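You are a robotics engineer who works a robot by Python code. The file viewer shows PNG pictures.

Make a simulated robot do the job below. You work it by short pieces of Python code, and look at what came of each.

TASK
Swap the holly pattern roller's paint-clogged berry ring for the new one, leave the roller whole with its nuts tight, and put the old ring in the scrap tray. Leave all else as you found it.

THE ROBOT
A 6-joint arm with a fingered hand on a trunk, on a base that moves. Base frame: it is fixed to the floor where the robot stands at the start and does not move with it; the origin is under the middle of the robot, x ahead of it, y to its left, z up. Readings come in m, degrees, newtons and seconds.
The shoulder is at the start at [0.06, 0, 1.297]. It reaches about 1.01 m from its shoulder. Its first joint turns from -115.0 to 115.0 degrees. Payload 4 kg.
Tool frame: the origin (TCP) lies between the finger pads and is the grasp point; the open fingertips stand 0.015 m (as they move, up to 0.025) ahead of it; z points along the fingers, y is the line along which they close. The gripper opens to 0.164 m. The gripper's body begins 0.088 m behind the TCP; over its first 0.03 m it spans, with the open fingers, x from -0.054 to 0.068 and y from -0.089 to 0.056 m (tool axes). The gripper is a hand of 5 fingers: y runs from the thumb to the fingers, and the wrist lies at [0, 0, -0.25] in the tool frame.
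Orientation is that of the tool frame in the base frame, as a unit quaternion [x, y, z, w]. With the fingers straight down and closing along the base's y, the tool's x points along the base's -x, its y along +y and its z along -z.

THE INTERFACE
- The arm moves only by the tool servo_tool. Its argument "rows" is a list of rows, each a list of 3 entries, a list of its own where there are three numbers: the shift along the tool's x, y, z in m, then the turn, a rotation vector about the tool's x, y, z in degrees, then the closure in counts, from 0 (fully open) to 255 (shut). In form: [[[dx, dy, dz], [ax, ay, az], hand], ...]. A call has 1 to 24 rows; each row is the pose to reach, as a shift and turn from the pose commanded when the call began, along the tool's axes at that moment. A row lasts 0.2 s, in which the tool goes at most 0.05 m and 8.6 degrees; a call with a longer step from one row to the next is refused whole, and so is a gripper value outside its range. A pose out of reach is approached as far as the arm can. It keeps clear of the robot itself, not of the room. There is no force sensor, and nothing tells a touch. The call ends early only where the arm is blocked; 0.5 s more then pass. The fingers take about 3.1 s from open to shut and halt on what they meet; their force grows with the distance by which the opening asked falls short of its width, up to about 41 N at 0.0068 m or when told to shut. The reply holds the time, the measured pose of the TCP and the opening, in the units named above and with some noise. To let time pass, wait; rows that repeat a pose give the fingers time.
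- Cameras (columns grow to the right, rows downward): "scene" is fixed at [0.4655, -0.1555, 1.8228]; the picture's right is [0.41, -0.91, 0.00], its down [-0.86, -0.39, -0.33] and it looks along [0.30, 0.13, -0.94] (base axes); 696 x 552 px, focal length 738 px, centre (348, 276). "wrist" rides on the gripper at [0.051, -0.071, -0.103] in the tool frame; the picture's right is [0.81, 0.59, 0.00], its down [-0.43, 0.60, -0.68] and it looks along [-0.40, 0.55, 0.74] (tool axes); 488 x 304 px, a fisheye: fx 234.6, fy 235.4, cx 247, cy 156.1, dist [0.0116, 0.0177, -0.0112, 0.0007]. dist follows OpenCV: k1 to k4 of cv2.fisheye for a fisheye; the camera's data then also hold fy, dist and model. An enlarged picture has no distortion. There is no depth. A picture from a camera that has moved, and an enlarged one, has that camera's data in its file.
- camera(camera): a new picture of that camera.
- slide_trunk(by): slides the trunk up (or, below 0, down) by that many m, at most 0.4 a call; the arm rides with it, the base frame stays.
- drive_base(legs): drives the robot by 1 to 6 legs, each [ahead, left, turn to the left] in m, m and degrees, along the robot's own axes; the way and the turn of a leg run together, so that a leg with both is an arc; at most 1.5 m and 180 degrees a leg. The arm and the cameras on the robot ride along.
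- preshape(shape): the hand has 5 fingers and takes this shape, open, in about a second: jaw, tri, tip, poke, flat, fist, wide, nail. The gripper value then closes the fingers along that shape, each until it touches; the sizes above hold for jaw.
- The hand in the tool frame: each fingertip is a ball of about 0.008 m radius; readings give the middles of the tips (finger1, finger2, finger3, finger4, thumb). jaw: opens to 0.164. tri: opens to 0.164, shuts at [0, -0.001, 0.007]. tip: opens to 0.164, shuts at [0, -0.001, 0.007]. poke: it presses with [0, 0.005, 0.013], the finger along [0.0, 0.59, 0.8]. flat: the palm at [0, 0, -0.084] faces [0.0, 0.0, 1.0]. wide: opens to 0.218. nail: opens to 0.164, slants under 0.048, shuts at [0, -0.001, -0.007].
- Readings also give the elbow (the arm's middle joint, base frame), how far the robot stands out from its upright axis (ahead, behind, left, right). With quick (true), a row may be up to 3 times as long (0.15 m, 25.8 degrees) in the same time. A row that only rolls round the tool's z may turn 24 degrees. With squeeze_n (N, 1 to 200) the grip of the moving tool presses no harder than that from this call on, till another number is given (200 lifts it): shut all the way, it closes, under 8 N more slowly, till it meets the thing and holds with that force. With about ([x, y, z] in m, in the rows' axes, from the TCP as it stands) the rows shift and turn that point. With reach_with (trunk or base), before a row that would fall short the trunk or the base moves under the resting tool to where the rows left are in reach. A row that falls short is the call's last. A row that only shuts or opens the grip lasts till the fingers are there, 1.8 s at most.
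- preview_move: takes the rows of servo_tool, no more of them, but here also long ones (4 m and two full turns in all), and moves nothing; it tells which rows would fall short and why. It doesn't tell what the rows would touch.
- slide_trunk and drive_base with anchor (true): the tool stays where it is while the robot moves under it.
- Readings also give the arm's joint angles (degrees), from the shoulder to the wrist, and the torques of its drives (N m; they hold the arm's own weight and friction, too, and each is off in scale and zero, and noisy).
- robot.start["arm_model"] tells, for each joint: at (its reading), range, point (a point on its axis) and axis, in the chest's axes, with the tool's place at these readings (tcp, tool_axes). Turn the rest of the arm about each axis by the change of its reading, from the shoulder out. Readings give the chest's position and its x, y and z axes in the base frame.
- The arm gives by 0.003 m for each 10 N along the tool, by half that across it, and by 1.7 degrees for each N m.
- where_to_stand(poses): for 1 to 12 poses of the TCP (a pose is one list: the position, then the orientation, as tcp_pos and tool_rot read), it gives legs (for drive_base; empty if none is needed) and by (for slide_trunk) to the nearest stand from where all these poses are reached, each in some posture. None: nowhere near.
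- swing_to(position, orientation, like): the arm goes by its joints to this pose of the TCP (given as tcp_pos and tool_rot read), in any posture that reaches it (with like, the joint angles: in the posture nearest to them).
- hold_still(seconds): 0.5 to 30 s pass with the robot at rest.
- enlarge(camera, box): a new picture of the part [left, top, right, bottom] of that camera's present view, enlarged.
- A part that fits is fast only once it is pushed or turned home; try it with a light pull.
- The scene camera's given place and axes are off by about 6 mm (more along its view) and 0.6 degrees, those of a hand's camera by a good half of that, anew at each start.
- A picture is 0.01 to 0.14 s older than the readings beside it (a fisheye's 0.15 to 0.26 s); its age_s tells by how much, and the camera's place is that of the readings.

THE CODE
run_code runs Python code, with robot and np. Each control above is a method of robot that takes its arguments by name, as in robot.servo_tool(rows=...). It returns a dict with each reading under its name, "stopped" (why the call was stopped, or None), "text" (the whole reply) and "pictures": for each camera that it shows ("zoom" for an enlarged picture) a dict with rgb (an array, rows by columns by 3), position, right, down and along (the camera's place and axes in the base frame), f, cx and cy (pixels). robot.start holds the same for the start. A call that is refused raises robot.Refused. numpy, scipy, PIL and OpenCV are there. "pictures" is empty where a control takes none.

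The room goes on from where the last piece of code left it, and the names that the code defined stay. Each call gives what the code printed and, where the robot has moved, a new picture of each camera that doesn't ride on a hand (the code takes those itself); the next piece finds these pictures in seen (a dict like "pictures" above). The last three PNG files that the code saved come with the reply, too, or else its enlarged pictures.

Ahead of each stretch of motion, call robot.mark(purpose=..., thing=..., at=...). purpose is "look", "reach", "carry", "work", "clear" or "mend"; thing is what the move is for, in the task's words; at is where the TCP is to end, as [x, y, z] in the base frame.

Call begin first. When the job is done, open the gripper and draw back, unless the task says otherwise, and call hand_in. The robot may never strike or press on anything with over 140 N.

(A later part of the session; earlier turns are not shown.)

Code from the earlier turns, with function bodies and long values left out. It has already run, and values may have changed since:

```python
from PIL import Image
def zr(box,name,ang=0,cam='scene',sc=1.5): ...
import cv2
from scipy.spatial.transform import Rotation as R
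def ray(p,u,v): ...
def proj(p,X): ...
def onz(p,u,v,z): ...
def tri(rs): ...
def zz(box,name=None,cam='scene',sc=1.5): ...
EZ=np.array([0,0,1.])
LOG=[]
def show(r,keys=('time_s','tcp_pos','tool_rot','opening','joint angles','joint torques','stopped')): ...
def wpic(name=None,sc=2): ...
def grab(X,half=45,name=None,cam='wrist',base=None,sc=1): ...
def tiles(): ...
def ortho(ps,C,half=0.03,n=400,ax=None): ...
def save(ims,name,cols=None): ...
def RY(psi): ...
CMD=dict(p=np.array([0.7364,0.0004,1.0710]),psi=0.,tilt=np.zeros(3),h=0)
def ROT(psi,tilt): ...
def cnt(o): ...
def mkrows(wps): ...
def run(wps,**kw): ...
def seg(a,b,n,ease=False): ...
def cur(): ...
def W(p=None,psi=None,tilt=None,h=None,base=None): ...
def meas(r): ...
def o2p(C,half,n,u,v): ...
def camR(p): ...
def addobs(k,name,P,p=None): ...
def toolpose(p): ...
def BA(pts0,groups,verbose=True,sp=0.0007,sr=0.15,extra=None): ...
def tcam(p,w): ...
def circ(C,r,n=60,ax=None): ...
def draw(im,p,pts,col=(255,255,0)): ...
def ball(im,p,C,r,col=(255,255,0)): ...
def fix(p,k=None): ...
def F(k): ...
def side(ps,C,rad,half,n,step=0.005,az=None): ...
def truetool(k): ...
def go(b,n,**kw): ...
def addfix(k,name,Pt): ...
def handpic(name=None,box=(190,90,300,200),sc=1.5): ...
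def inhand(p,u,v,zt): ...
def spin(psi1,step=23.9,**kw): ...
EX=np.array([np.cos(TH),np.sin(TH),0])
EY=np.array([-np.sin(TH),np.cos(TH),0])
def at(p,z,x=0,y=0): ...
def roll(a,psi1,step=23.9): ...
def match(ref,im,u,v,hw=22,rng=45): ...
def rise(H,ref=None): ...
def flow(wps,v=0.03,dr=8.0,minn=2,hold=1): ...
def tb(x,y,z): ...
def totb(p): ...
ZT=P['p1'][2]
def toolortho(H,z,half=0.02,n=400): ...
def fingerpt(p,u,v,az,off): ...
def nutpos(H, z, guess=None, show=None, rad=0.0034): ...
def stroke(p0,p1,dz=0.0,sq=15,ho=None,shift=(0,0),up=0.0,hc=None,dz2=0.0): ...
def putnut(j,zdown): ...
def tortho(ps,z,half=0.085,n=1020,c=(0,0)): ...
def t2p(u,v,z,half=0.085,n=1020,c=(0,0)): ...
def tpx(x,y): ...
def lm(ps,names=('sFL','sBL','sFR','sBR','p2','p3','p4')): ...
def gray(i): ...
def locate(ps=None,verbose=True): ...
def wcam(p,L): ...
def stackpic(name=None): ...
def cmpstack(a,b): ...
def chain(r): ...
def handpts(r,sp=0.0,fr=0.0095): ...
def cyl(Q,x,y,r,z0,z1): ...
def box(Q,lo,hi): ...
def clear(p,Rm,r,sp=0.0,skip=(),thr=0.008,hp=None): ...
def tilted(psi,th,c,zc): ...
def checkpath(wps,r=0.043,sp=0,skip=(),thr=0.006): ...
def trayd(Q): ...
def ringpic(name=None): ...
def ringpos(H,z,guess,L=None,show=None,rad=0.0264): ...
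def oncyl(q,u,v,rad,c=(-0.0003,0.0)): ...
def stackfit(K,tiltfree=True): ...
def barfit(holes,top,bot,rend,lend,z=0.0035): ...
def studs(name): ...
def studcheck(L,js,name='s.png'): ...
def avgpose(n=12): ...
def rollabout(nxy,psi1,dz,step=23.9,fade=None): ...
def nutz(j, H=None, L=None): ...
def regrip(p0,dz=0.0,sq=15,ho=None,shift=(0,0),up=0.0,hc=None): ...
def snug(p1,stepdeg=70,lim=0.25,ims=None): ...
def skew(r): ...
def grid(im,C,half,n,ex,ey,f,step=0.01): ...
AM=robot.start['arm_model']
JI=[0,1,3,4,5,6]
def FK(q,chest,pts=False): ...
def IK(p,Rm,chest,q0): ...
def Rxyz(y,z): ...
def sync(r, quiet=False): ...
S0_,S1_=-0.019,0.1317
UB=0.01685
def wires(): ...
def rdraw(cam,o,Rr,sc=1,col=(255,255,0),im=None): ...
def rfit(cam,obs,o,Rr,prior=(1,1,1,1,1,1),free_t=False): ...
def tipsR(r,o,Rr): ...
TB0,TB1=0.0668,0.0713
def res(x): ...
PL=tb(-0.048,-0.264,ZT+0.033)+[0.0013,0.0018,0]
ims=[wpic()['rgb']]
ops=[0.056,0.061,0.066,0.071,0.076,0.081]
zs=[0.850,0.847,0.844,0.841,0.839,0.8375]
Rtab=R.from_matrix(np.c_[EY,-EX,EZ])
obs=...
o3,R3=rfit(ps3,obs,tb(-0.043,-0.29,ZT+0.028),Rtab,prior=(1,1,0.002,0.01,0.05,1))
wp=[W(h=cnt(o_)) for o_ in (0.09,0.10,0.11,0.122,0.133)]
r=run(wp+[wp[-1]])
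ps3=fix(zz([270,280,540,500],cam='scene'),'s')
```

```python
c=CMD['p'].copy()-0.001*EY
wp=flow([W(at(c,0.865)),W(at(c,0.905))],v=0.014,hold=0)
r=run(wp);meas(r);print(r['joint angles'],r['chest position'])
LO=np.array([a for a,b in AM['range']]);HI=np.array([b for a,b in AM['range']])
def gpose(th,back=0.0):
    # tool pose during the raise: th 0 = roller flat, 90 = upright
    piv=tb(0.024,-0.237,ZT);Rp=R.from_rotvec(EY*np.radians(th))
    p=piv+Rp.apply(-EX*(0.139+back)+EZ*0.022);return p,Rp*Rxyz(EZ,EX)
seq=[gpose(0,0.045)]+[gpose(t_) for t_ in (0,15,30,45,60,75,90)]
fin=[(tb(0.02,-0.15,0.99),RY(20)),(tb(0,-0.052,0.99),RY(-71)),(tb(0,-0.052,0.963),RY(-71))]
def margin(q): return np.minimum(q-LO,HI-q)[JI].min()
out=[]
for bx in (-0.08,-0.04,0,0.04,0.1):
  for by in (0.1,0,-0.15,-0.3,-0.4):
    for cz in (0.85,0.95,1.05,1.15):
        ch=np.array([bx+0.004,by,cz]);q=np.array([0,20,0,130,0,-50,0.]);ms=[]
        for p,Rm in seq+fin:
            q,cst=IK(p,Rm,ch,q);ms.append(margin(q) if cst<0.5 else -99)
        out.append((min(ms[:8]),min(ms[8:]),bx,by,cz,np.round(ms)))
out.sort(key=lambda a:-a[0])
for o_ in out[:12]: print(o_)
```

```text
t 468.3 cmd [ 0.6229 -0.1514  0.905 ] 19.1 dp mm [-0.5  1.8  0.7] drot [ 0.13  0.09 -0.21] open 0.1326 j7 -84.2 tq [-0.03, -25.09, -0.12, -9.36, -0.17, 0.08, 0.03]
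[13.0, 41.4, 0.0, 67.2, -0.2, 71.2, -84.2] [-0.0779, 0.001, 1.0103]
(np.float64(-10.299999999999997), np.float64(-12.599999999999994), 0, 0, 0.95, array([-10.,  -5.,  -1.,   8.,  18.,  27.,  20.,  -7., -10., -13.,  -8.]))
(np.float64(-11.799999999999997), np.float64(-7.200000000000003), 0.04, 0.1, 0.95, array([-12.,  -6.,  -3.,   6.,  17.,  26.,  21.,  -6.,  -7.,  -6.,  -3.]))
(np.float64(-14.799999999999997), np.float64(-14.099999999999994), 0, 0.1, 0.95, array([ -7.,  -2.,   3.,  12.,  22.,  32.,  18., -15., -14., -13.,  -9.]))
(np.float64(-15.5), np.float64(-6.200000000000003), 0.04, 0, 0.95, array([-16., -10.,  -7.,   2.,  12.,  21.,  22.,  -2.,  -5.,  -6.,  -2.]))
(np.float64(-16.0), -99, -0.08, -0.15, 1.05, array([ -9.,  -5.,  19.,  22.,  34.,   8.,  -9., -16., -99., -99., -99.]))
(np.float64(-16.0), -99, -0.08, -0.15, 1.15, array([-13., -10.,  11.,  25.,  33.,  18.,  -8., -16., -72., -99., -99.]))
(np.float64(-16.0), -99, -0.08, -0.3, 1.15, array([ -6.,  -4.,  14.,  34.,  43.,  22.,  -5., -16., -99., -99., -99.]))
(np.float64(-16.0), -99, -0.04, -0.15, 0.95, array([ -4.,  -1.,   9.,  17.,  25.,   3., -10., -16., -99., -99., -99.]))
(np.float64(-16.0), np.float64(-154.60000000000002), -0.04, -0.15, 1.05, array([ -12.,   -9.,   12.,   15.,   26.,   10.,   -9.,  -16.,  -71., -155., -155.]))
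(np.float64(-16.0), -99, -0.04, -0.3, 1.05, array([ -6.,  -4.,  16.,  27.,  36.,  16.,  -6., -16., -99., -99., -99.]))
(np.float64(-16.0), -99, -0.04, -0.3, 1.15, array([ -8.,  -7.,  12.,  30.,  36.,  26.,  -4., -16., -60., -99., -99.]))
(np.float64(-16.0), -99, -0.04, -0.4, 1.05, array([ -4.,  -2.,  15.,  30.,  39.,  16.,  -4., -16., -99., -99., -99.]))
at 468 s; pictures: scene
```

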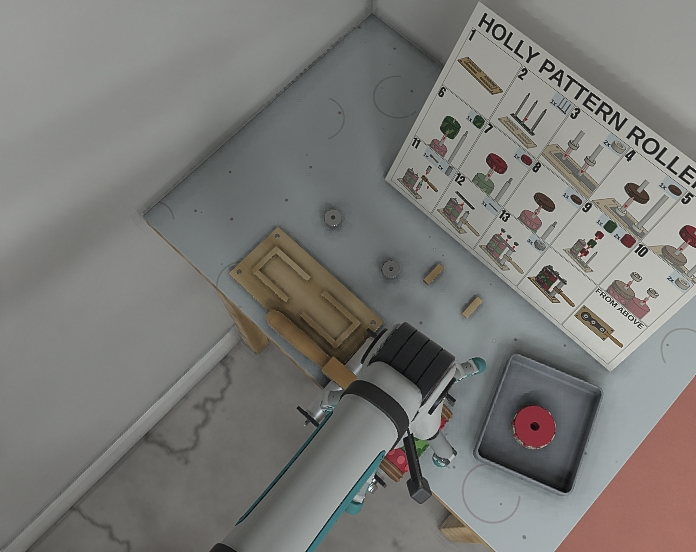

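```python
pw=fix(wpic('w.png'))
b1=np.array([-0.083,0.1]);
for cz in (0.80,0.84,0.88):
    ch=np.array([b1[0]+0.005,b1[1]+0.001,cz]);q=np.array([19,20,0,130,0,-50,0.]);print('chest',cz,totb(ch+[0.058,0,0]).round(3))
    for nm,(p,Rm) in [('pre',gpose(0,0.055))]+[(t_,gpose(t_)) for t_ in (0,15,30,40,50,60)]:
        q,cst=IK(p,Rm,ch,q);print(nm,q,cst)
for d,cz in ((0.12,1.12),(0.2,1.12),(0.2,1.06),(0.15,1.08)):
    ch=np.array([b1[0]+0.005,b1[1]+0.001,cz])+d*EX;q=np.array([19,20,0,100,0,-20,0.]);print('fwd',d,cz,ch)
    for nm,(p,Rm) in [(t_,gpose(t_)) for t_ in (40,50,60,75,90)]+[('f',f_) for f_ in fin]:
        q,cst=IK(p,Rm,ch,q);print(nm,q,cst)
```

```text
chest 0.8 [-0.738 -0.235  0.8  ]
pre [ 19.3   2.7   0.  142.7  -0.2 -55.4   0. ] 0.0
0 [ 19.3  10.    0.  133.4  -0.2 -53.3   0. ] 0.0
15 [ 19.2   1.    0.  126.1  -0.2 -22.    0.1] 0.0
30 [ 19.2   1.4   0.  111.4   0.2   7.3  -0.3] 0.0
40 [19.2  6.1  0.  98.3  0.  25.7 -0.1] 0.0
50 [19.2 13.8  0.  82.2 -0.  44.  -0.1] 0.0
60 [19.2 25.   0.  61.7 -0.  63.3 -0.1] 0.0
chest 0.84 [-0.738 -0.235  0.84 ]
pre [ 19.3   9.6   0.  143.2  -0.2 -62.7   0. ] 0.0
0 [ 19.3  15.9   0.  133.8  -0.1 -59.6   0. ] 0.0
15 [ 19.2   5.    0.  128.2  -0.2 -28.2   0.1] 0.0
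30 [ 19.2   3.6   0.  114.8   1.3   1.6  -1.4] 0.0
40 [ 19.2   7.4   0.  102.5   0.   20.2  -0.1] 0.0
50 [19.2 14.2  0.  87.4 -0.  38.5 -0.1] 0.0
60 [19.2 24.2  0.  68.5 -0.  57.3 -0.1] 0.0
chest 0.88 [-0.738 -0.235  0.88 ]
pre [ 19.3  17.1   0.  142.7  -0.2 -69.8  -0. ] 0.0
0 [ 19.3  22.3   0.  133.4  -0.1 -65.6  -0. ] 0.0
15 [ 19.3   9.8   0.  129.6  -0.2 -34.3   0. ] 0.0
30 [ 19.2   6.5   0.  117.6  -0.6  -4.1   0.5] 0.0
40 [ 19.2   9.3   0.  106.    0.   14.8  -0.1] 0.0
50 [19.2 15.2  0.  91.8 -0.  33.1 -0.1] 0.0
60 [19.2 24.2  0.  74.2 -0.  51.7 -0.1] 0.0
fwd 0.12 1.12 [0.0354 0.0617 1.12  ]
40 [ 19.3  20.    0.  136.   -0.1 -26.   -0. ] 0.0
50 [ 19.3  18.4   0.  127.4  -0.2  -5.8   0.1] 0.0
60 [ 19.2  20.9   0.  116.3  -0.1  12.8  -0.1] 0.0
75 [19.2 30.3  0.  95.7 -0.1 39.1 -0. ] 0.0
90 [19.2 45.6  0.  69.  -0.1 65.5 -0. ] 0.0
f [ 11.4  40.    0.   73.6  -0.1  66.5 -81.4] 0.0
f [   2.5   40.2    0.    73.3   -0.1   66.6 -163.5] 0.0
f [   2.5   41.9    0.    74.5   -0.1   63.7 -163.5] 0.0
fwd 0.2 1.12 [0.1109 0.0354 1.12  ]
40 [ 19.3  12.3   0.  149.4  -0.2 -31.7  -0. ] 0.0
50 [ 19.3   9.1   0.  141.3  -0.2 -10.4   0.1] 0.0
60 [ 19.3  10.9   0.  130.9  -0.    8.2  -0.1] 0.0
75 [ 19.2  19.5   0.  112.4  -0.1  33.2  -0. ] 0.0
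90 [19.2 32.8  0.  90.5 -0.1 56.8 -0. ] 0.0
f [ 10.3  27.5   0.   93.6  -0.1  58.9 -80.3] 0.0
f [   0.2   28.1    0.    92.7   -0.1   59.2 -161.2] 0.0
f [   0.2   30.1    0.    93.9   -0.1   56.1 -161.2] 0.0
fwd 0.2 1.06 [0.1109 0.0354 1.06  ]
40 [ 19.3  -0.1   0.  149.6  -0.3 -19.4   0.1] 0.0
50 [ 19.3  -0.4   0.  140.1   5.6   0.3  -5.8] 0.0
60 [ 19.2   3.6   0.  128.9  -0.   17.6  -0.1] 0.0
75 [ 19.2  14.2   0.  109.7  -0.1  41.1  -0. ] 0.0
90 [19.2 28.7  0.  87.6 -0.1 63.7 -0. ] 0.0
f [ 10.3  23.8   0.   90.   -0.1  66.2 -80.3] 0.0
f [   0.2   24.5    0.    89.1   -0.    66.5 -161.2] 0.0
f [   0.2   26.     0.    90.9   -0.    63.2 -161.2] 0.0
fwd 0.15 1.08 [0.0637 0.0518 1.08  ]
40 [ 19.3   9.9   0.  141.4  -0.2 -21.3   0. ] 0.0
50 [ 19.3   9.3   0.  132.2  -0.9  -1.4   0.8] 0.0
60 [ 19.2  12.7   0.  120.8  -0.   16.5  -0.1] 0.0
75 [ 19.2  22.9   0.  100.6  -0.1  41.5  -0. ] 0.0
90 [19.2 37.9  0.  75.9 -0.1 66.2 -0. ] 0.0
f [ 11.   32.8   0.   79.3  -0.1  67.9 -81. ] 0.0
f [   1.7   33.2    0.    78.8   -0.    68.1 -162.7] 0.0
f [   1.7   34.7    0.    80.5   -0.1   65.  -162.7] 0.0
at 468 s; pictures: w.png
```

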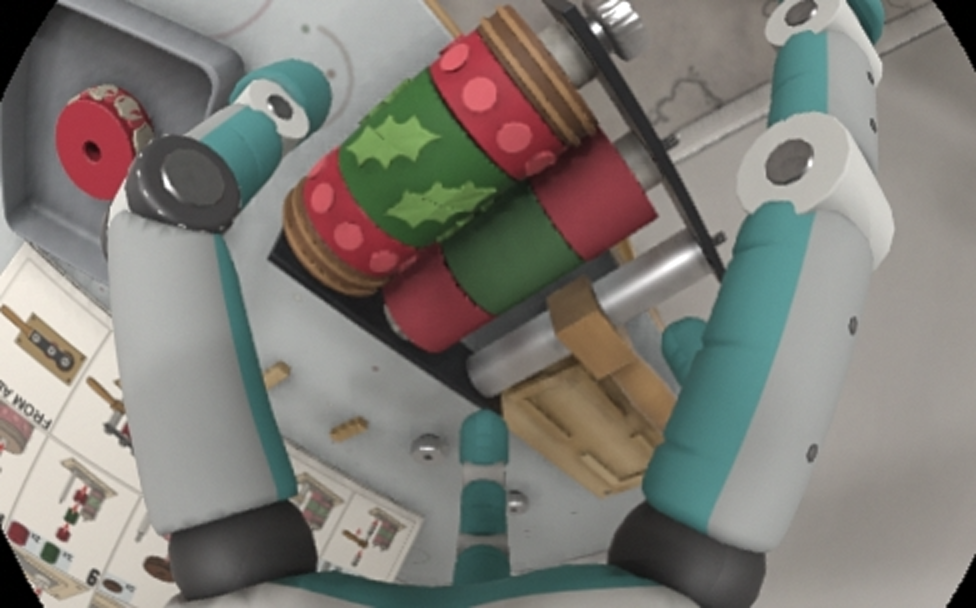

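```python
def dec(Rm,hint=109.0):
    z=Rm.apply([0,0,1.]);ax=np.cross(-EZ,z);s=np.linalg.norm(ax);an=np.arctan2(s,-z[2])
    tilt=np.degrees(an)*ax/s if s>1e-9 else np.zeros(3)
    rv=(RY(hint).inv()*R.from_rotvec(np.radians(tilt)).inv()*Rm).as_rotvec()
    return hint+np.degrees(rv[2]),tilt
print(dec(gpose(0)[1]),EY*-90)
robot.mark(purpose='mend',thing='roller, to stand it upright',at=[float(x) for x in gpose(0)[0]])
p_before=np.array(LOG[-1]['tcp_pos'])
r=robot.drive_base(legs=[[0,0.10,0]]);sync(r)
CMD['p']+=np.array([0.0005,0.100,0]);print(np.array(r['tcp_pos'])-CMD['p'])
tl=EY*-90.;Pp=tb(-0.172,-0.2365,0.972)
wp=flow([W(tb(-0.10,-0.222,0.955),psi=45,tilt=tl*0.2,h=cnt(0.10)),W(tb(-0.14,-0.2365,0.972),psi=80,tilt=tl*0.55,h=cnt(0.064)),W(Pp,psi=104.3,tilt=tl,h=cnt(0.064))],v=0.03,dr=8.0)
print(len(wp))
ch=np.array(r['chest position']);q=np.array(r['joint angles'])
for k in wp[::2]:
    q,cst=IK(k[0],ROT(k[1],k[2]),ch,q);print(q,cst)
print(robot.preview_move(rows=mkrows(wp[:24]))['text'])
```

```text
(np.float64(109.13611747908158), array([-29.5032, -85.0268,   0.    ])) [-29.5032 -85.0268  -0.    ]
None t 469.8 tcp [0.6221, -0.0493, 0.9064] drot [ 0.13  0.09 -0.21] base [-0.0812, 0.1022, -0.3] chest [-0.078, 0.1013, 1.0104] [13.0, 41.5, 0.0, 67.2, -0.2, 71.2, -84.2]
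[-0.0013  0.0021  0.0014]
24
[ 13.8  40.1   0.   69.   -0.2  69.4 -82.1] 0.0
[ 15.8  32.7   0.   77.9  -0.6  61.4 -74.2] 0.0
[ 17.4  26.    0.   86.6  -0.6  52.6 -66.1] 0.0
[ 17.9  19.7   0.   95.9  -0.8  42.4 -57.2] 0.0
[ 18.2  14.2   0.  104.7  -1.   31.6 -48.1] 0.0
[ 18.6   9.5   0.  113.   -1.1  20.2 -39.3] 0.0
[ 19.    6.    0.  120.9  -1.    7.6 -31.4] 0.0
[ 19.4   4.    0.  128.2  -1.5  -6.7 -24. ] 0.0
[ 19.6   4.1   0.  134.7  -1.  -22.7 -18. ] 0.0
[ 19.6   6.9   0.  139.8  -0.6 -40.7 -12.3] 0.0
[ 19.4  12.8   0.  142.7  -0.3 -60.2  -7.1] 0.0
[ 19.3  16.7   0.  143.1  -0.1 -69.7  -4.9] 0.0
every row is in reach
fingertips at the last pose, as now bent (base frame): [[0.538, 0.022, 0.927], [0.534, -0.04, 1.029], [0.507, -0.123, 1.037], [0.465, -0.189, 0.947], [0.517, -0.093, 0.898]]
at 470 s; pictures: scene
```

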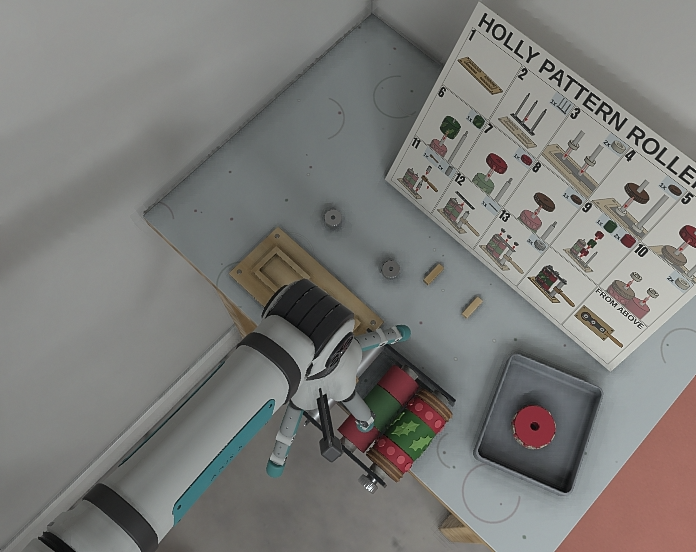

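```python
r=run(wp);meas(r);print(r['joint angles'],r['chest position'])
assert totb(np.array(r['tcp_pos']))[0]<-0.165
r=robot.slide_trunk(by=-0.13);sync(r);CMD['p'][2]-=0.13
pw=fix(wpic('w.png'))
ps3=fix(zz([270,290,500,520],'b.png',cam='scene'),'s')
```

```text
t 474.8 cmd [ 0.5138 -0.0856  0.972 ] 104.3 dp mm [-2.7  2.1  1.9] drot [-0.02  0.36 -0.04] open 0.0648 j7 -4.6 tq [0.15, -13.25, -0.17, -5.72, -0.19, -1.48, 0.05]
[19.4, 16.3, 0.0, 143.4, -0.7, -69.8, -4.6] [-0.0799, 0.1025, 1.0109]
None t 477.0 tcp [0.5128, -0.085, 0.8449] drot [-0.04  0.25 -0.16] base [-0.0813, 0.1023, -0.3] chest [-0.0804, 0.1011, 0.8817] [19.4, 16.2, 0.0, 143.3, -0.8, -69.7, -4.7]
at 477 s; pictures: scene, w.png, b.png
```

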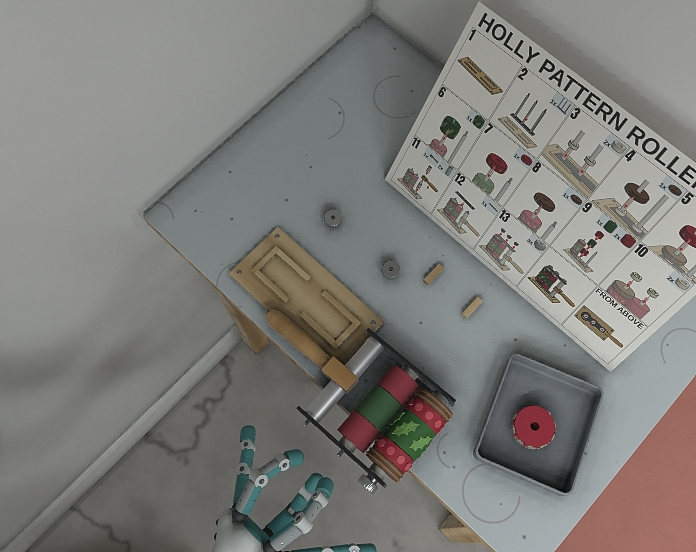

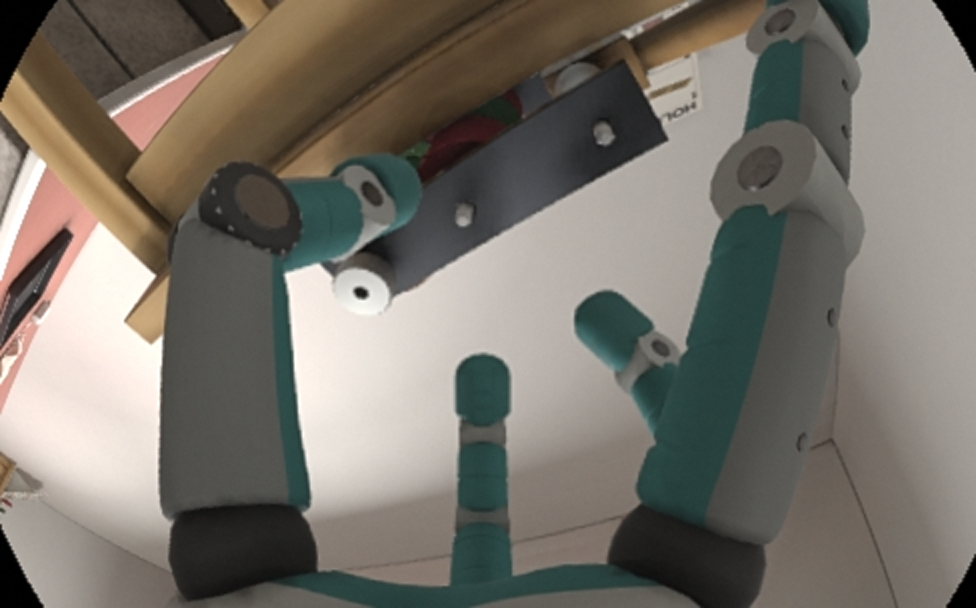

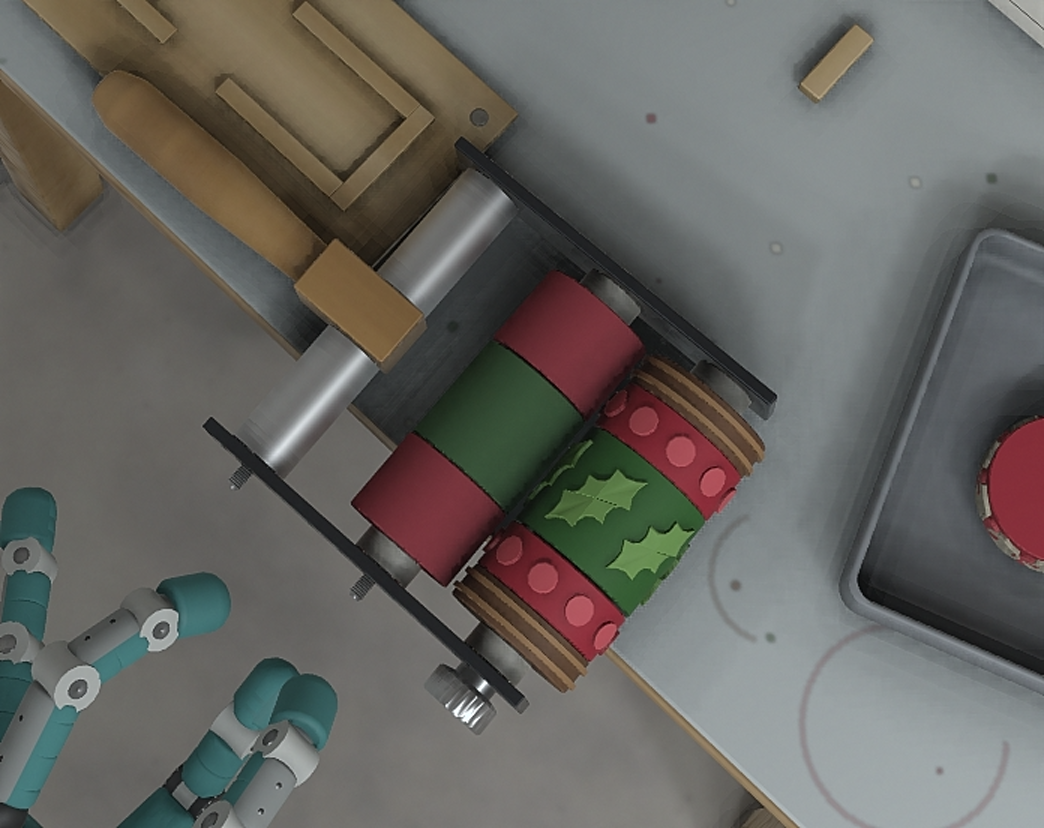

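```python
pz=fix(zz([150,10,350,170],'a.png',cam='wrist',sc=2))
obs=[((S1_,-0.069,UB),(461,143)),((S0_,-0.069,UB),(772,398)),((S1_,0.069,UB),(207,423)),((S0_,0.069,UB),(521,700)),((0.1127,0.0802,0),(235,485)),((0.0524,0.0802,0),(356,595))]
o3,R3=rfit(ps3,obs,o3,R3,prior=(1,1,0.001,0.01,0.01,1))
Image.fromarray(rdraw(ps3,o3,R3)).save('b.png');Image.fromarray(rdraw(pz,o3,R3)).save('c.png')
```

```text
shift [-0.4705 -2.1746  0.0087] rot [-0.5995  0.6718  0.5311] dt -9.361854643324307e-06 cost 11.6 sd [0.3054 0.2273 0.9356]
at 477 s; pictures: a.png, b.png, c.png
```

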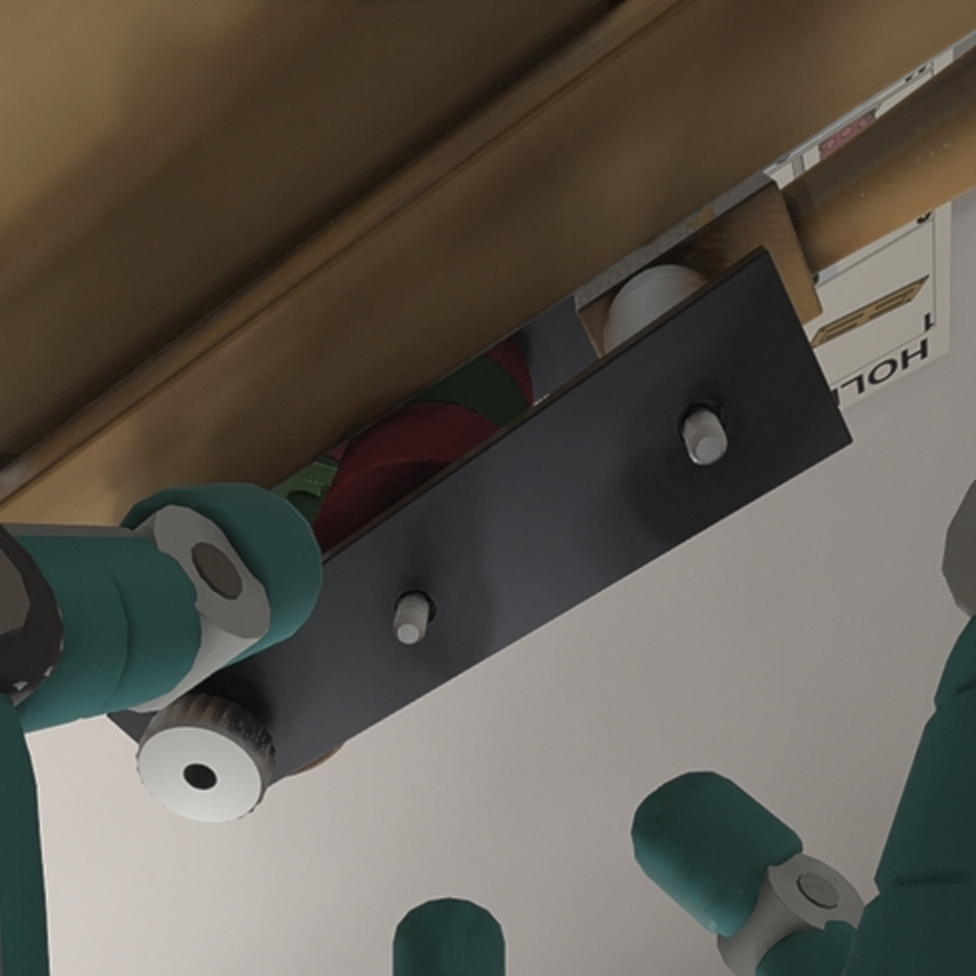

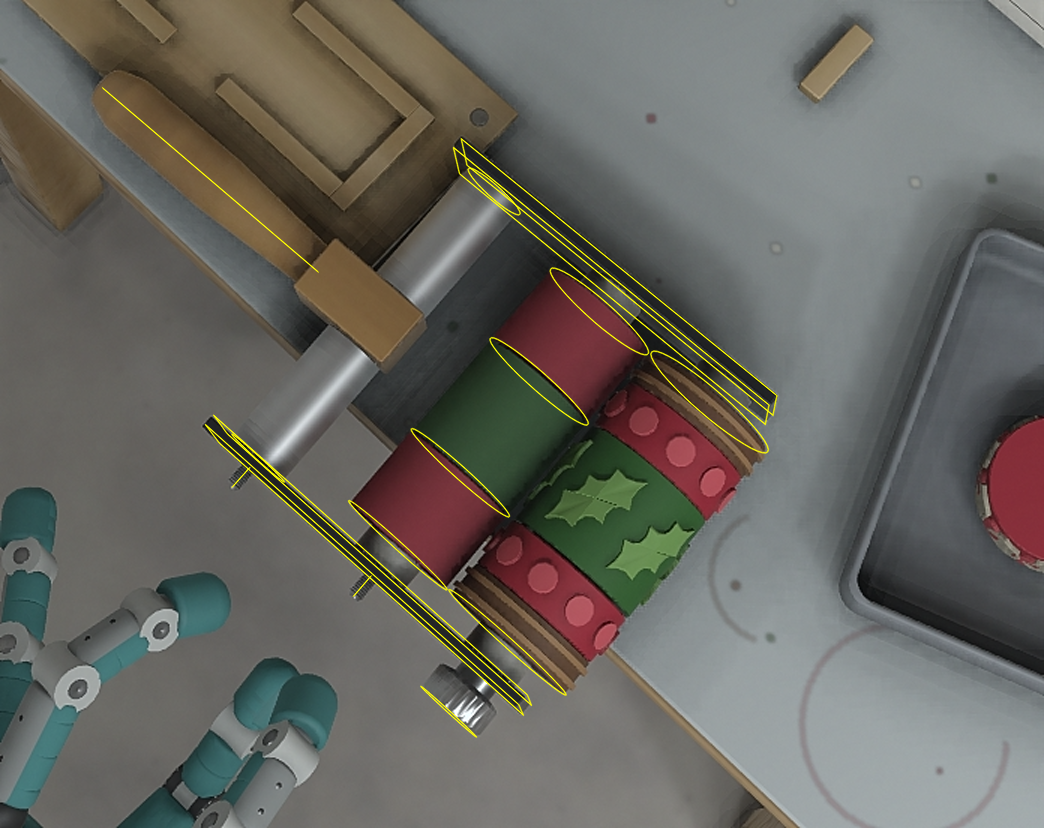

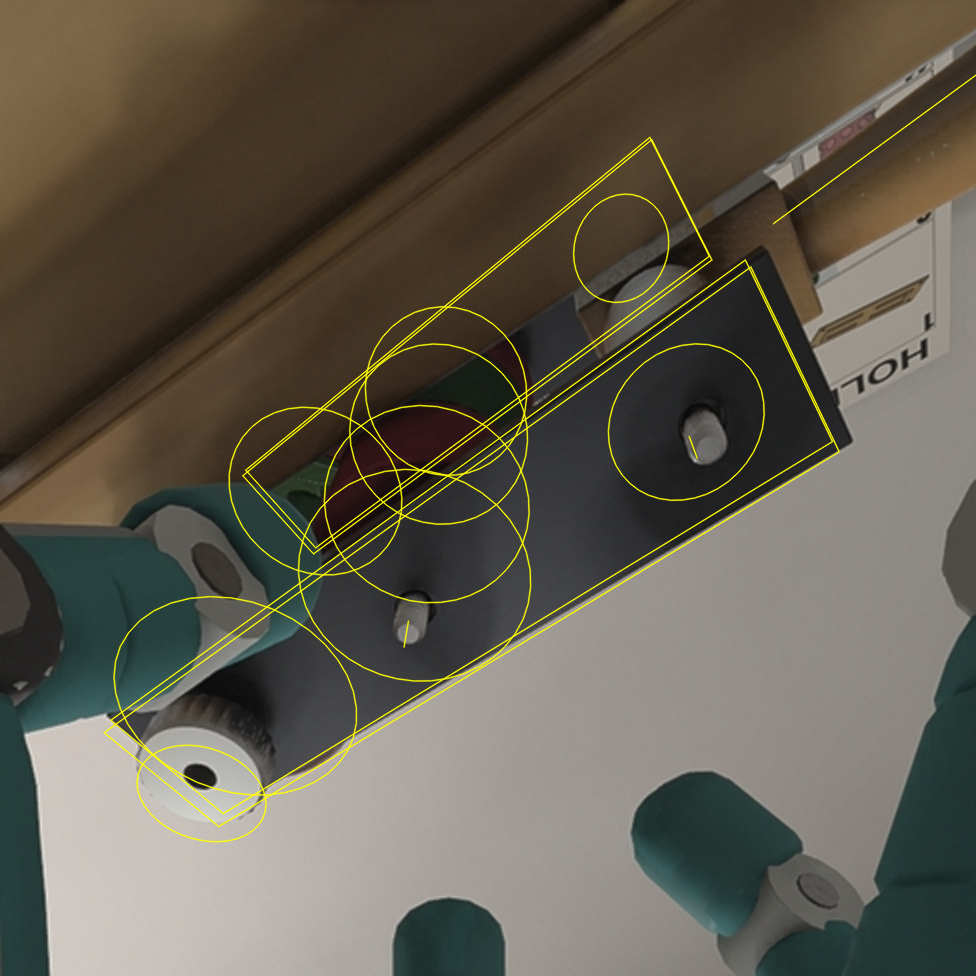

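```python
obs=[((0.0524,0.0802,0),(409,632)),((0.1127,0.0802,0),(707,447)),((0,0.0879,0),(200,776)),((S1_,TB1,-UB),(767,251)),((S1_,TB1,UB),(853,442)),((S0_,TB1,-UB),(107,715))]
o4,R4=rfit(pz,obs,o3,R3,prior=(0.002,0.002,0.002,0.01,0.02,0.01))
t,Rt=toolpose(pz)
Xg=o4+R4.apply([0.0535,0.0675,0]);print('grip point',totb(Xg),'in tool',(Rt.T@(Xg-t)*1000).round(1),'reading-cmd',(t-CMD['p'])*1000)
Rg=R4*R.from_matrix(np.c_[[1,0,0],[0,0,1],[0,-1,0]]);print('turn needed',np.degrees((R.from_matrix(Rt).inv()*Rg).as_rotvec()))
print('scene: grip point',totb(o3+R3.apply([0.0535,0.0675,0])),'pivot',totb(o3+R3.apply([0.0535,-TB1,-UB])),totb(o3+R3.apply([S1_,-TB1,-UB])))
```

```text
shift [ 2.1006  2.8926 -1.94  ] rot [-0.558  -0.7272  0.8718] dt 2.8733464898725686e-07 cost 8.5 sd [0.3768 0.3677 0.6743]
grip point [-0.1142 -0.2397  0.8378] in tool [-10.6  -3.2  59.7] reading-cmd [ 0.4502  7.4601 -1.9757]
turn needed [-2.025   2.42    0.1469]
scene: grip point [-0.1145 -0.2421  0.8397] pivot [ 0.0246 -0.2387  0.8263] [ 0.022  -0.1609  0.8188]
at 477 s; pictures: none, as the robot has not moved
```

```python
t,Rt=toolpose(wpic())
dl=Rt.T@(Xg-t);print('in tool',(dl*1000).round(1),'reading-cmd',(t-CMD['p'])*1000,totb(t))
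print('turn needed',np.degrees((R.from_matrix(Rt).inv()*Rg).as_rotvec()))
im=ps3['rgb'].copy()
for f in LOG[-1]['fingertips']:
    u,v=proj(ps3,t+Rt@np.array(f)+(o3-o4))[0];cv2.circle(im,(int(u),int(v)),28,(255,255,0),1)
Image.fromarray(im).save('b.png')
```

```text
in tool [-3.5 -5.  59.7] reading-cmd [-1.7164  1.0778  0.3125] [-0.174  -0.236   0.8423]
turn needed [-1.95    2.572   0.1897]
at 477 s; pictures: b.png
```

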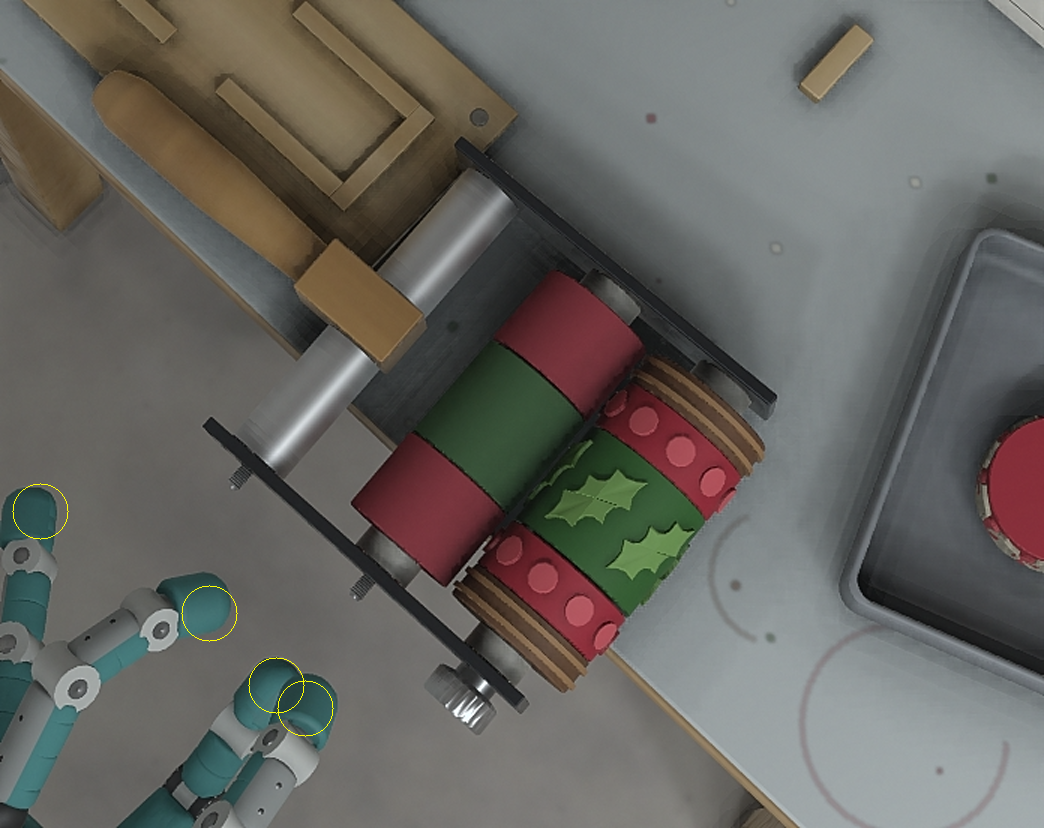

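```python
Rc=ROT(CMD['psi'],CMD['tilt']);Rn=Rc*R.from_rotvec(np.radians([-1.3,2.2,0.2]));psn,tln=dec(Rn,104)
pn=CMD['p']+Rc.apply([-0.004,-0.0047,0.0597]);pm=pn-Rn.apply([0,0,0.03])
wp=flow([W(pm,psi=psn,tilt=tln),W(pn,psi=psn,tilt=tln)],v=0.014)
r=run(wp);meas(r);tipsR(r,o4,R4);print(r['joint angles'])
pz=fix(zz([150,40,350,200],cam='wrist',sc=2));Image.fromarray(rdraw(pz,o4,R4)).save('a.png')
ps3=fix(zz([290,380,430,520],'b.png',cam='scene'),'s')
```

```text
t 478.5 cmd [ 0.5688 -0.1093  0.8377] 102.2 dp mm [-0.9  2.1  0.2] drot [ 0.19  0.15 -0.36] open 0.0648 j7 -2.9 tq [-0.9, -15.98, -0.2, -6.23, -0.03, -1.29, 0.01]
r [0.1166 0.0392 0.0404 0.1169 0.0398] z [-0.009   0.0067  0.0066 -0.0089  0.0061] az [ -18.   55.  127. -162.  -89.]
[[165.  76. -36.]
 [ 77.  60.  32.]
 [ 30.  60.  32.]
 [-57.  78. -36.]
 [ 54.  62. -40.]]
[21.3, 23.4, 0.0, 133.0, -5.1, -67.4, -2.9]
at 479 s; pictures: scene, a.png, b.png
```

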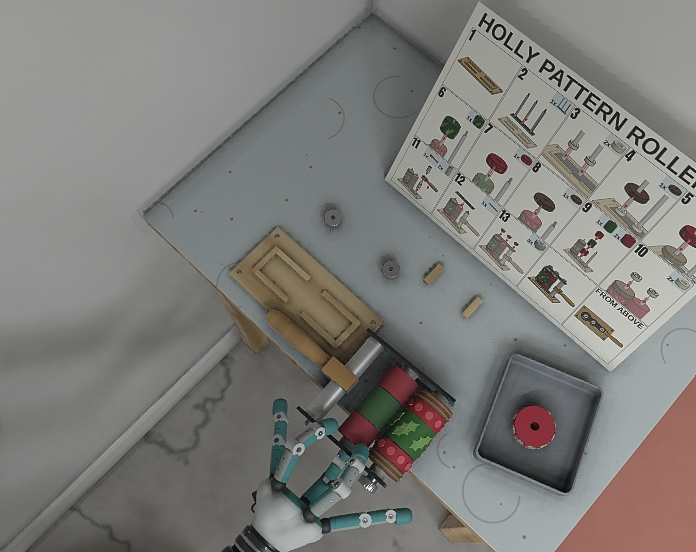

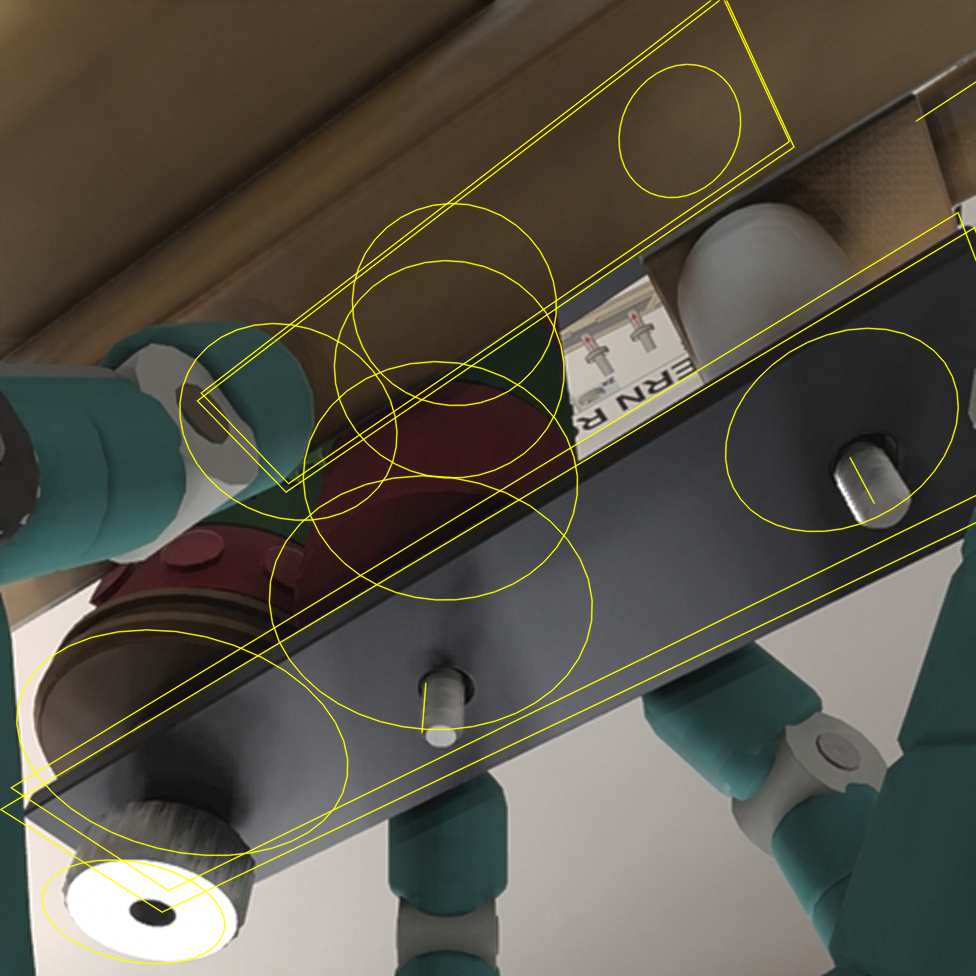

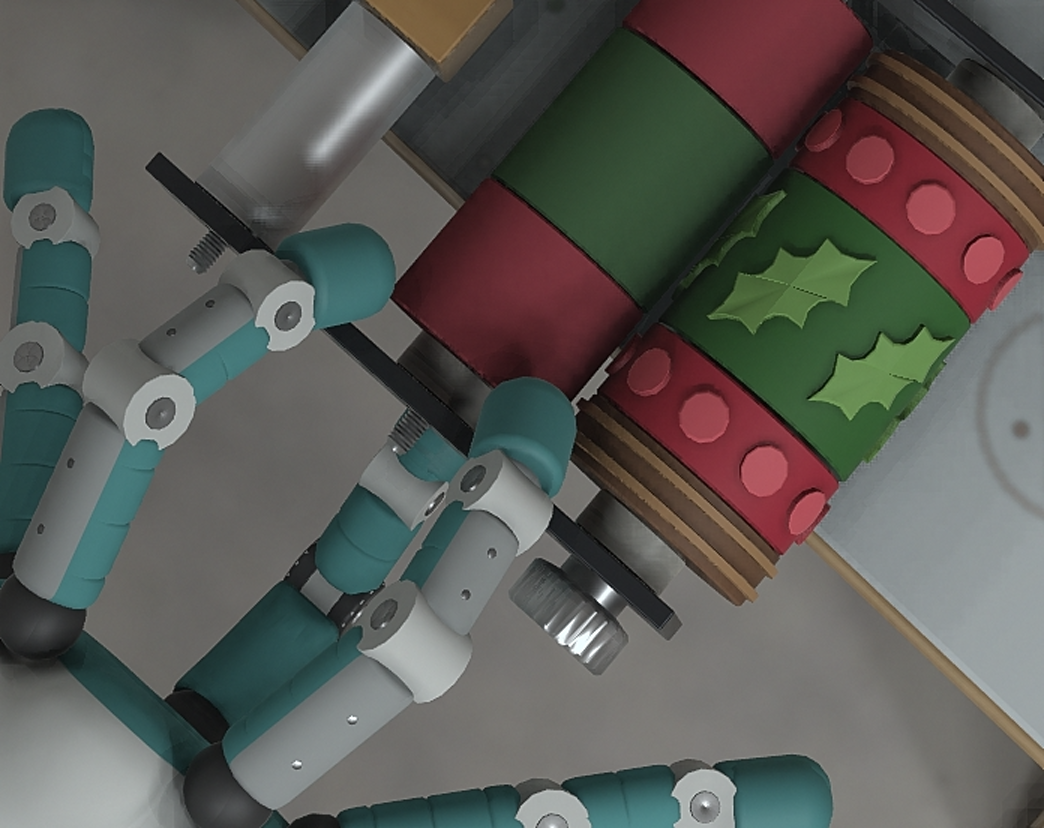

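```python
obs=[((0.0524,0.0802,0),(441,737)),((0.1127,0.0802,0),(887,513)),((0,0.0879,0),(153,912)),((S0_,TB1,-UB),(25,822))]
o5,R5=rfit(pz,obs,o4,R4,prior=(0.002,0.002,0.002,0.01,0.01,0.01))
t,Rt=toolpose(wpic());print('grip point in tool',(Rt.T@(o5+R5.apply([0.0535,0.0675,0])-t)*1000).round(1))
```

```text
shift [0.6652 0.6853 3.4836] rot [-0.1725  0.2042 -0.0564] dt 1.4300586443502907e-07 cost 18.4 sd [0.2391 0.4248 0.6843]
grip point in tool [0.2 1.8 0.1]
at 479 s; pictures: none, as the robot has not moved
```

```python
a=W(CMD['p']+[0,0,0.0013],h=cnt(0.042));b=W(h=cnt(0.014),base=a)
r=run([a,b,b,b],squeeze_n=34);meas(r);print(r['fingertips'])
pz=fix(zz([150,40,350,200],'a.png',cam='wrist',sc=2))
ps3=fix(zz([290,380,430,520],'b.png',cam='scene'),'s')
```

```text
t 480.3 cmd [ 0.5688 -0.1093  0.839 ] 102.2 dp mm [-2.3  1.5  2.3] drot [-0.14  0.02 -0.31] open 0.0306 j7 -2.9 tq [-0.46, -14.44, -0.27, -5.76, -0.08, -0.52, 0.06]
[[0.1102, -0.0359, -0.0078], [0.0162, 0.0199, 0.007], [-0.016, 0.022, 0.0077], [-0.106, -0.0351, -0.0039], [-0.0003, -0.0217, 0.006]]
at 480 s; pictures: scene, a.png, b.png
```

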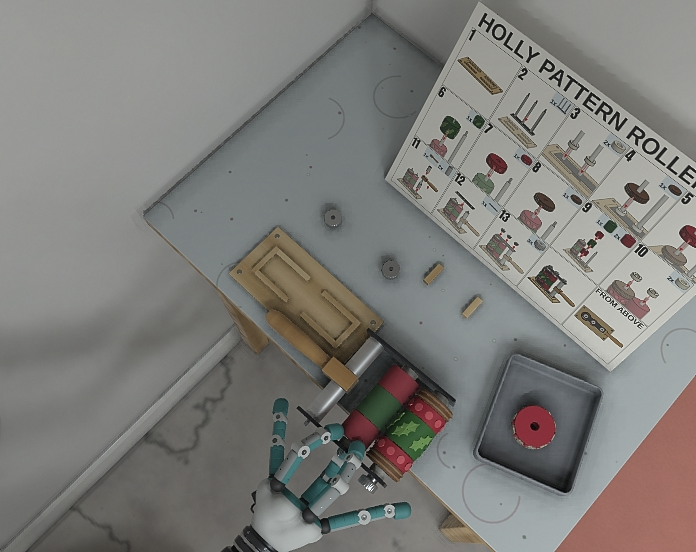

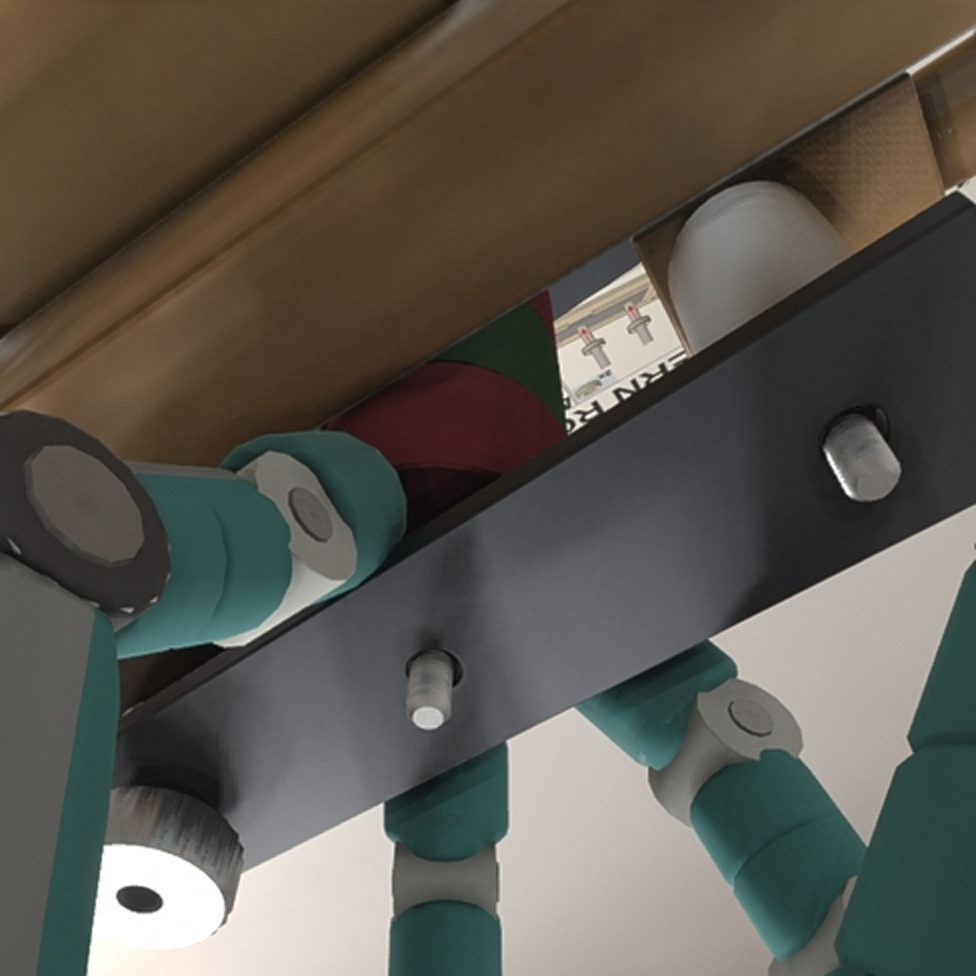

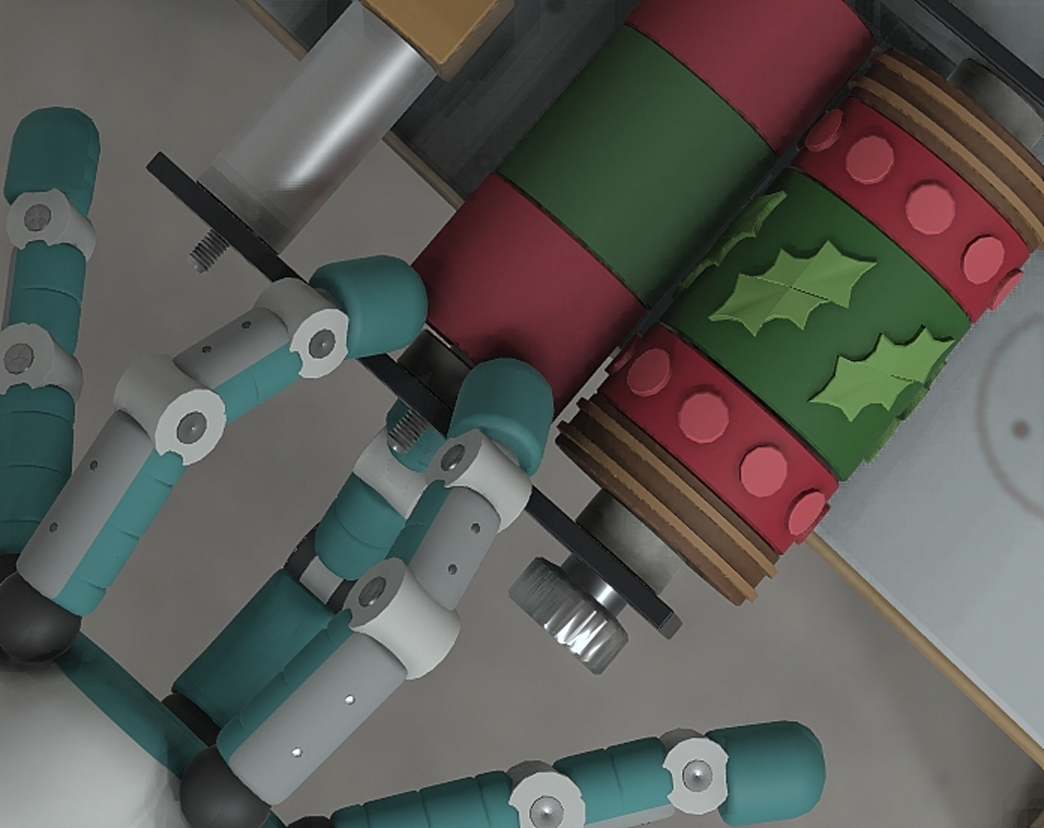

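```python
Rcmd=ROT(CMD['psi'],CMD['tilt']);pcmd=CMD['p'].copy()
Rrel=R.from_matrix(np.c_[[1,0,0],[0,0,1],[0,-1,0]]);grel=np.array([0.0535,0.0675,0]) # tool in the roller's axes
th_=np.linspace(0,2*np.pi,60)
LOW=np.vstack([np.c_[0.0275*np.cos(th_),-0.0568+0*th_,0.0275*np.sin(th_)],[[s,-TB1,u] for s in (S0_,S1_) for u in (-UB,UB)]])
def rpose(th):
    k=min(1,th/22.);k=k*k*(3-2*k)
    yaw=2.2*(1-k)-0.45*k
    Rp=R.from_rotvec(EY*np.radians(th))*Rtab
    # roll so that the pattern rim and the bar's far corner touch together
    best=None
    for ph in np.linspace(0,6,121):
        Rr=Rp*R.from_rotvec([0,np.radians(ph),0]);z=Rr.apply(LOW)[:,2];e=abs(min(z[:60].min(),z[60])-z[62])
        if best is None or e<best[0]-1e-7: best=(e,ph,Rr)
    Rr=R.from_rotvec(EZ*np.radians(yaw))*best[2]
    e=Rr.apply([0.0535,-TB1,-UB]);g=Rr.apply(grel);zmin=Rr.apply(LOW)[:,2].min()
    o=tb(0.0246-e@EX,-0.241-g@EY,ZT-zmin)
    return o,Rr,best[1]
o_0,R_0,_=rpose(0);off0=pcmd-(o_0+R_0.apply(grel));dR0=Rcmd*(R_0*Rrel).inv();print(off0*1000,np.degrees(dR0.as_rotvec()))
def tpose(th,lift=0.0):
    o,Rr,ph=rpose(th);k=min(1,th/22.)
    p=o+Rr.apply(grel)+off0*(1-k)+k*np.array([0.0012,-0.0015,0.001+lift]);Rm=R.from_rotvec(dR0.as_rotvec()*(1-k))*Rr*Rrel
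    ps_,tl_=dec(Rm,105);return W(p,psi=ps_,tilt=tl_)
ch=np.array(LOG[-1]['chest position']);q=np.array(LOG[-1]['joint angles'])
for t_ in (0,5,10,16,22,27,30,33,36,40,48,56):
    k=tpose(t_);q,cst=IK(k[0],ROT(k[1],k[2]),ch,q);print(t_,rpose(t_)[2].round(1),totb(k[0]),q,cst)
```

```text
[ 1.7866 -0.495  -2.5989] [-0.3315 -1.0631  0.1   ]
0 4.6 [-0.1123 -0.2409  0.839 ] [ 21.3  24.1   0.  132.2  -4.8 -67.4  -2.8] 0.0
5 4.1 [-0.1104 -0.2411  0.851 ] [ 21.1  18.8   0.  132.3  -4.6 -56.9  -2. ] 0.0
10 3.6 [-0.1074 -0.2414  0.8629] [ 20.5  14.3   0.  131.3  -3.4 -46.1  -1.7] 0.0
16 2.8 [-0.1025 -0.2417  0.8766] [ 19.9  10.2   0.  128.6  -1.4 -33.1  -2. ] 0.0
22 2.1 [-0.0962 -0.242   0.8897] [ 19.6   7.8   0.  124.5   0.1 -20.3  -2.2] 0.0
27 1.4 [-0.0898 -0.242   0.8991] [ 19.6   7.2   0.  120.3   0.2 -10.4  -1.7] 0.0
30 1.0 [-0.0855 -0.242   0.9046] [ 19.6   7.2   0.  117.5   0.6  -4.6  -1.7] 0.0
33 0.6 [-0.081  -0.242   0.9097] [ 19.6   7.6   0.  114.3  -3.2   1.1   2.6] 0.0
36 0.0 [-0.0762 -0.242   0.9147] [ 19.6   8.4   0.  111.   -0.6   6.7   0.5] 0.0
40 0.0 [-0.0693 -0.242   0.9215] [ 19.5   9.8   0.  106.1  -0.3  14.2   0.3] 0.0
48 0.0 [-0.0541 -0.242   0.9338] [19.5 14.1  0.  95.  -0.2 28.9  0.1] 0.0
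56 0.0 [-0.0374 -0.242   0.9439] [19.5 20.4  0.  82.  -0.1 43.7  0.1] 0.0
at 480 s; pictures: none, as the robot has not moved
```

```python
wp=[tpose(t_) for t_ in (1,3,6,9.5,13,16,17.6,18)]
r=run(wp+[wp[-1]]);meas(r);print(r['fingertips'],r['joint angles'])
pz1=fix(zz([150,40,350,200],'a.png',cam='wrist',sc=2))
for uv in ((430,700),(860,470),(400,400)): print(match(pz['rgb'],pz1['rgb'],*uv,hw=40,rng=70)[0]-uv)
ps3=fix(zz([270,290,500,520],'b.png',cam='scene'),'s')
```

```text
t 482.6 cmd [ 0.5796 -0.114   0.881 ] 106.7 dp mm [-0.9  1.7  3. ] drot [ 0.64  0.56 -0.01] open 0.0258 j7 -0.1 tq [0.28, -16.49, -0.25, -9.72, 0.11, -2.08, 0.2]
[[0.0967, -0.031, 0.0017], [0.0064, 0.0032, -0.0019], [-0.0023, 0.0037, -0.0015], [-0.1002, -0.0333, -0.0013], [-0.0002, -0.0084, -0.0021]] [20.0, 8.0, 0.0, 127.8, -3.1, -27.5, -0.1]
[-55.0912  53.9908]
[31.1134  0.0909]
[-57.2446 -70.    ]
at 483 s; pictures: scene, a.png, b.png
```

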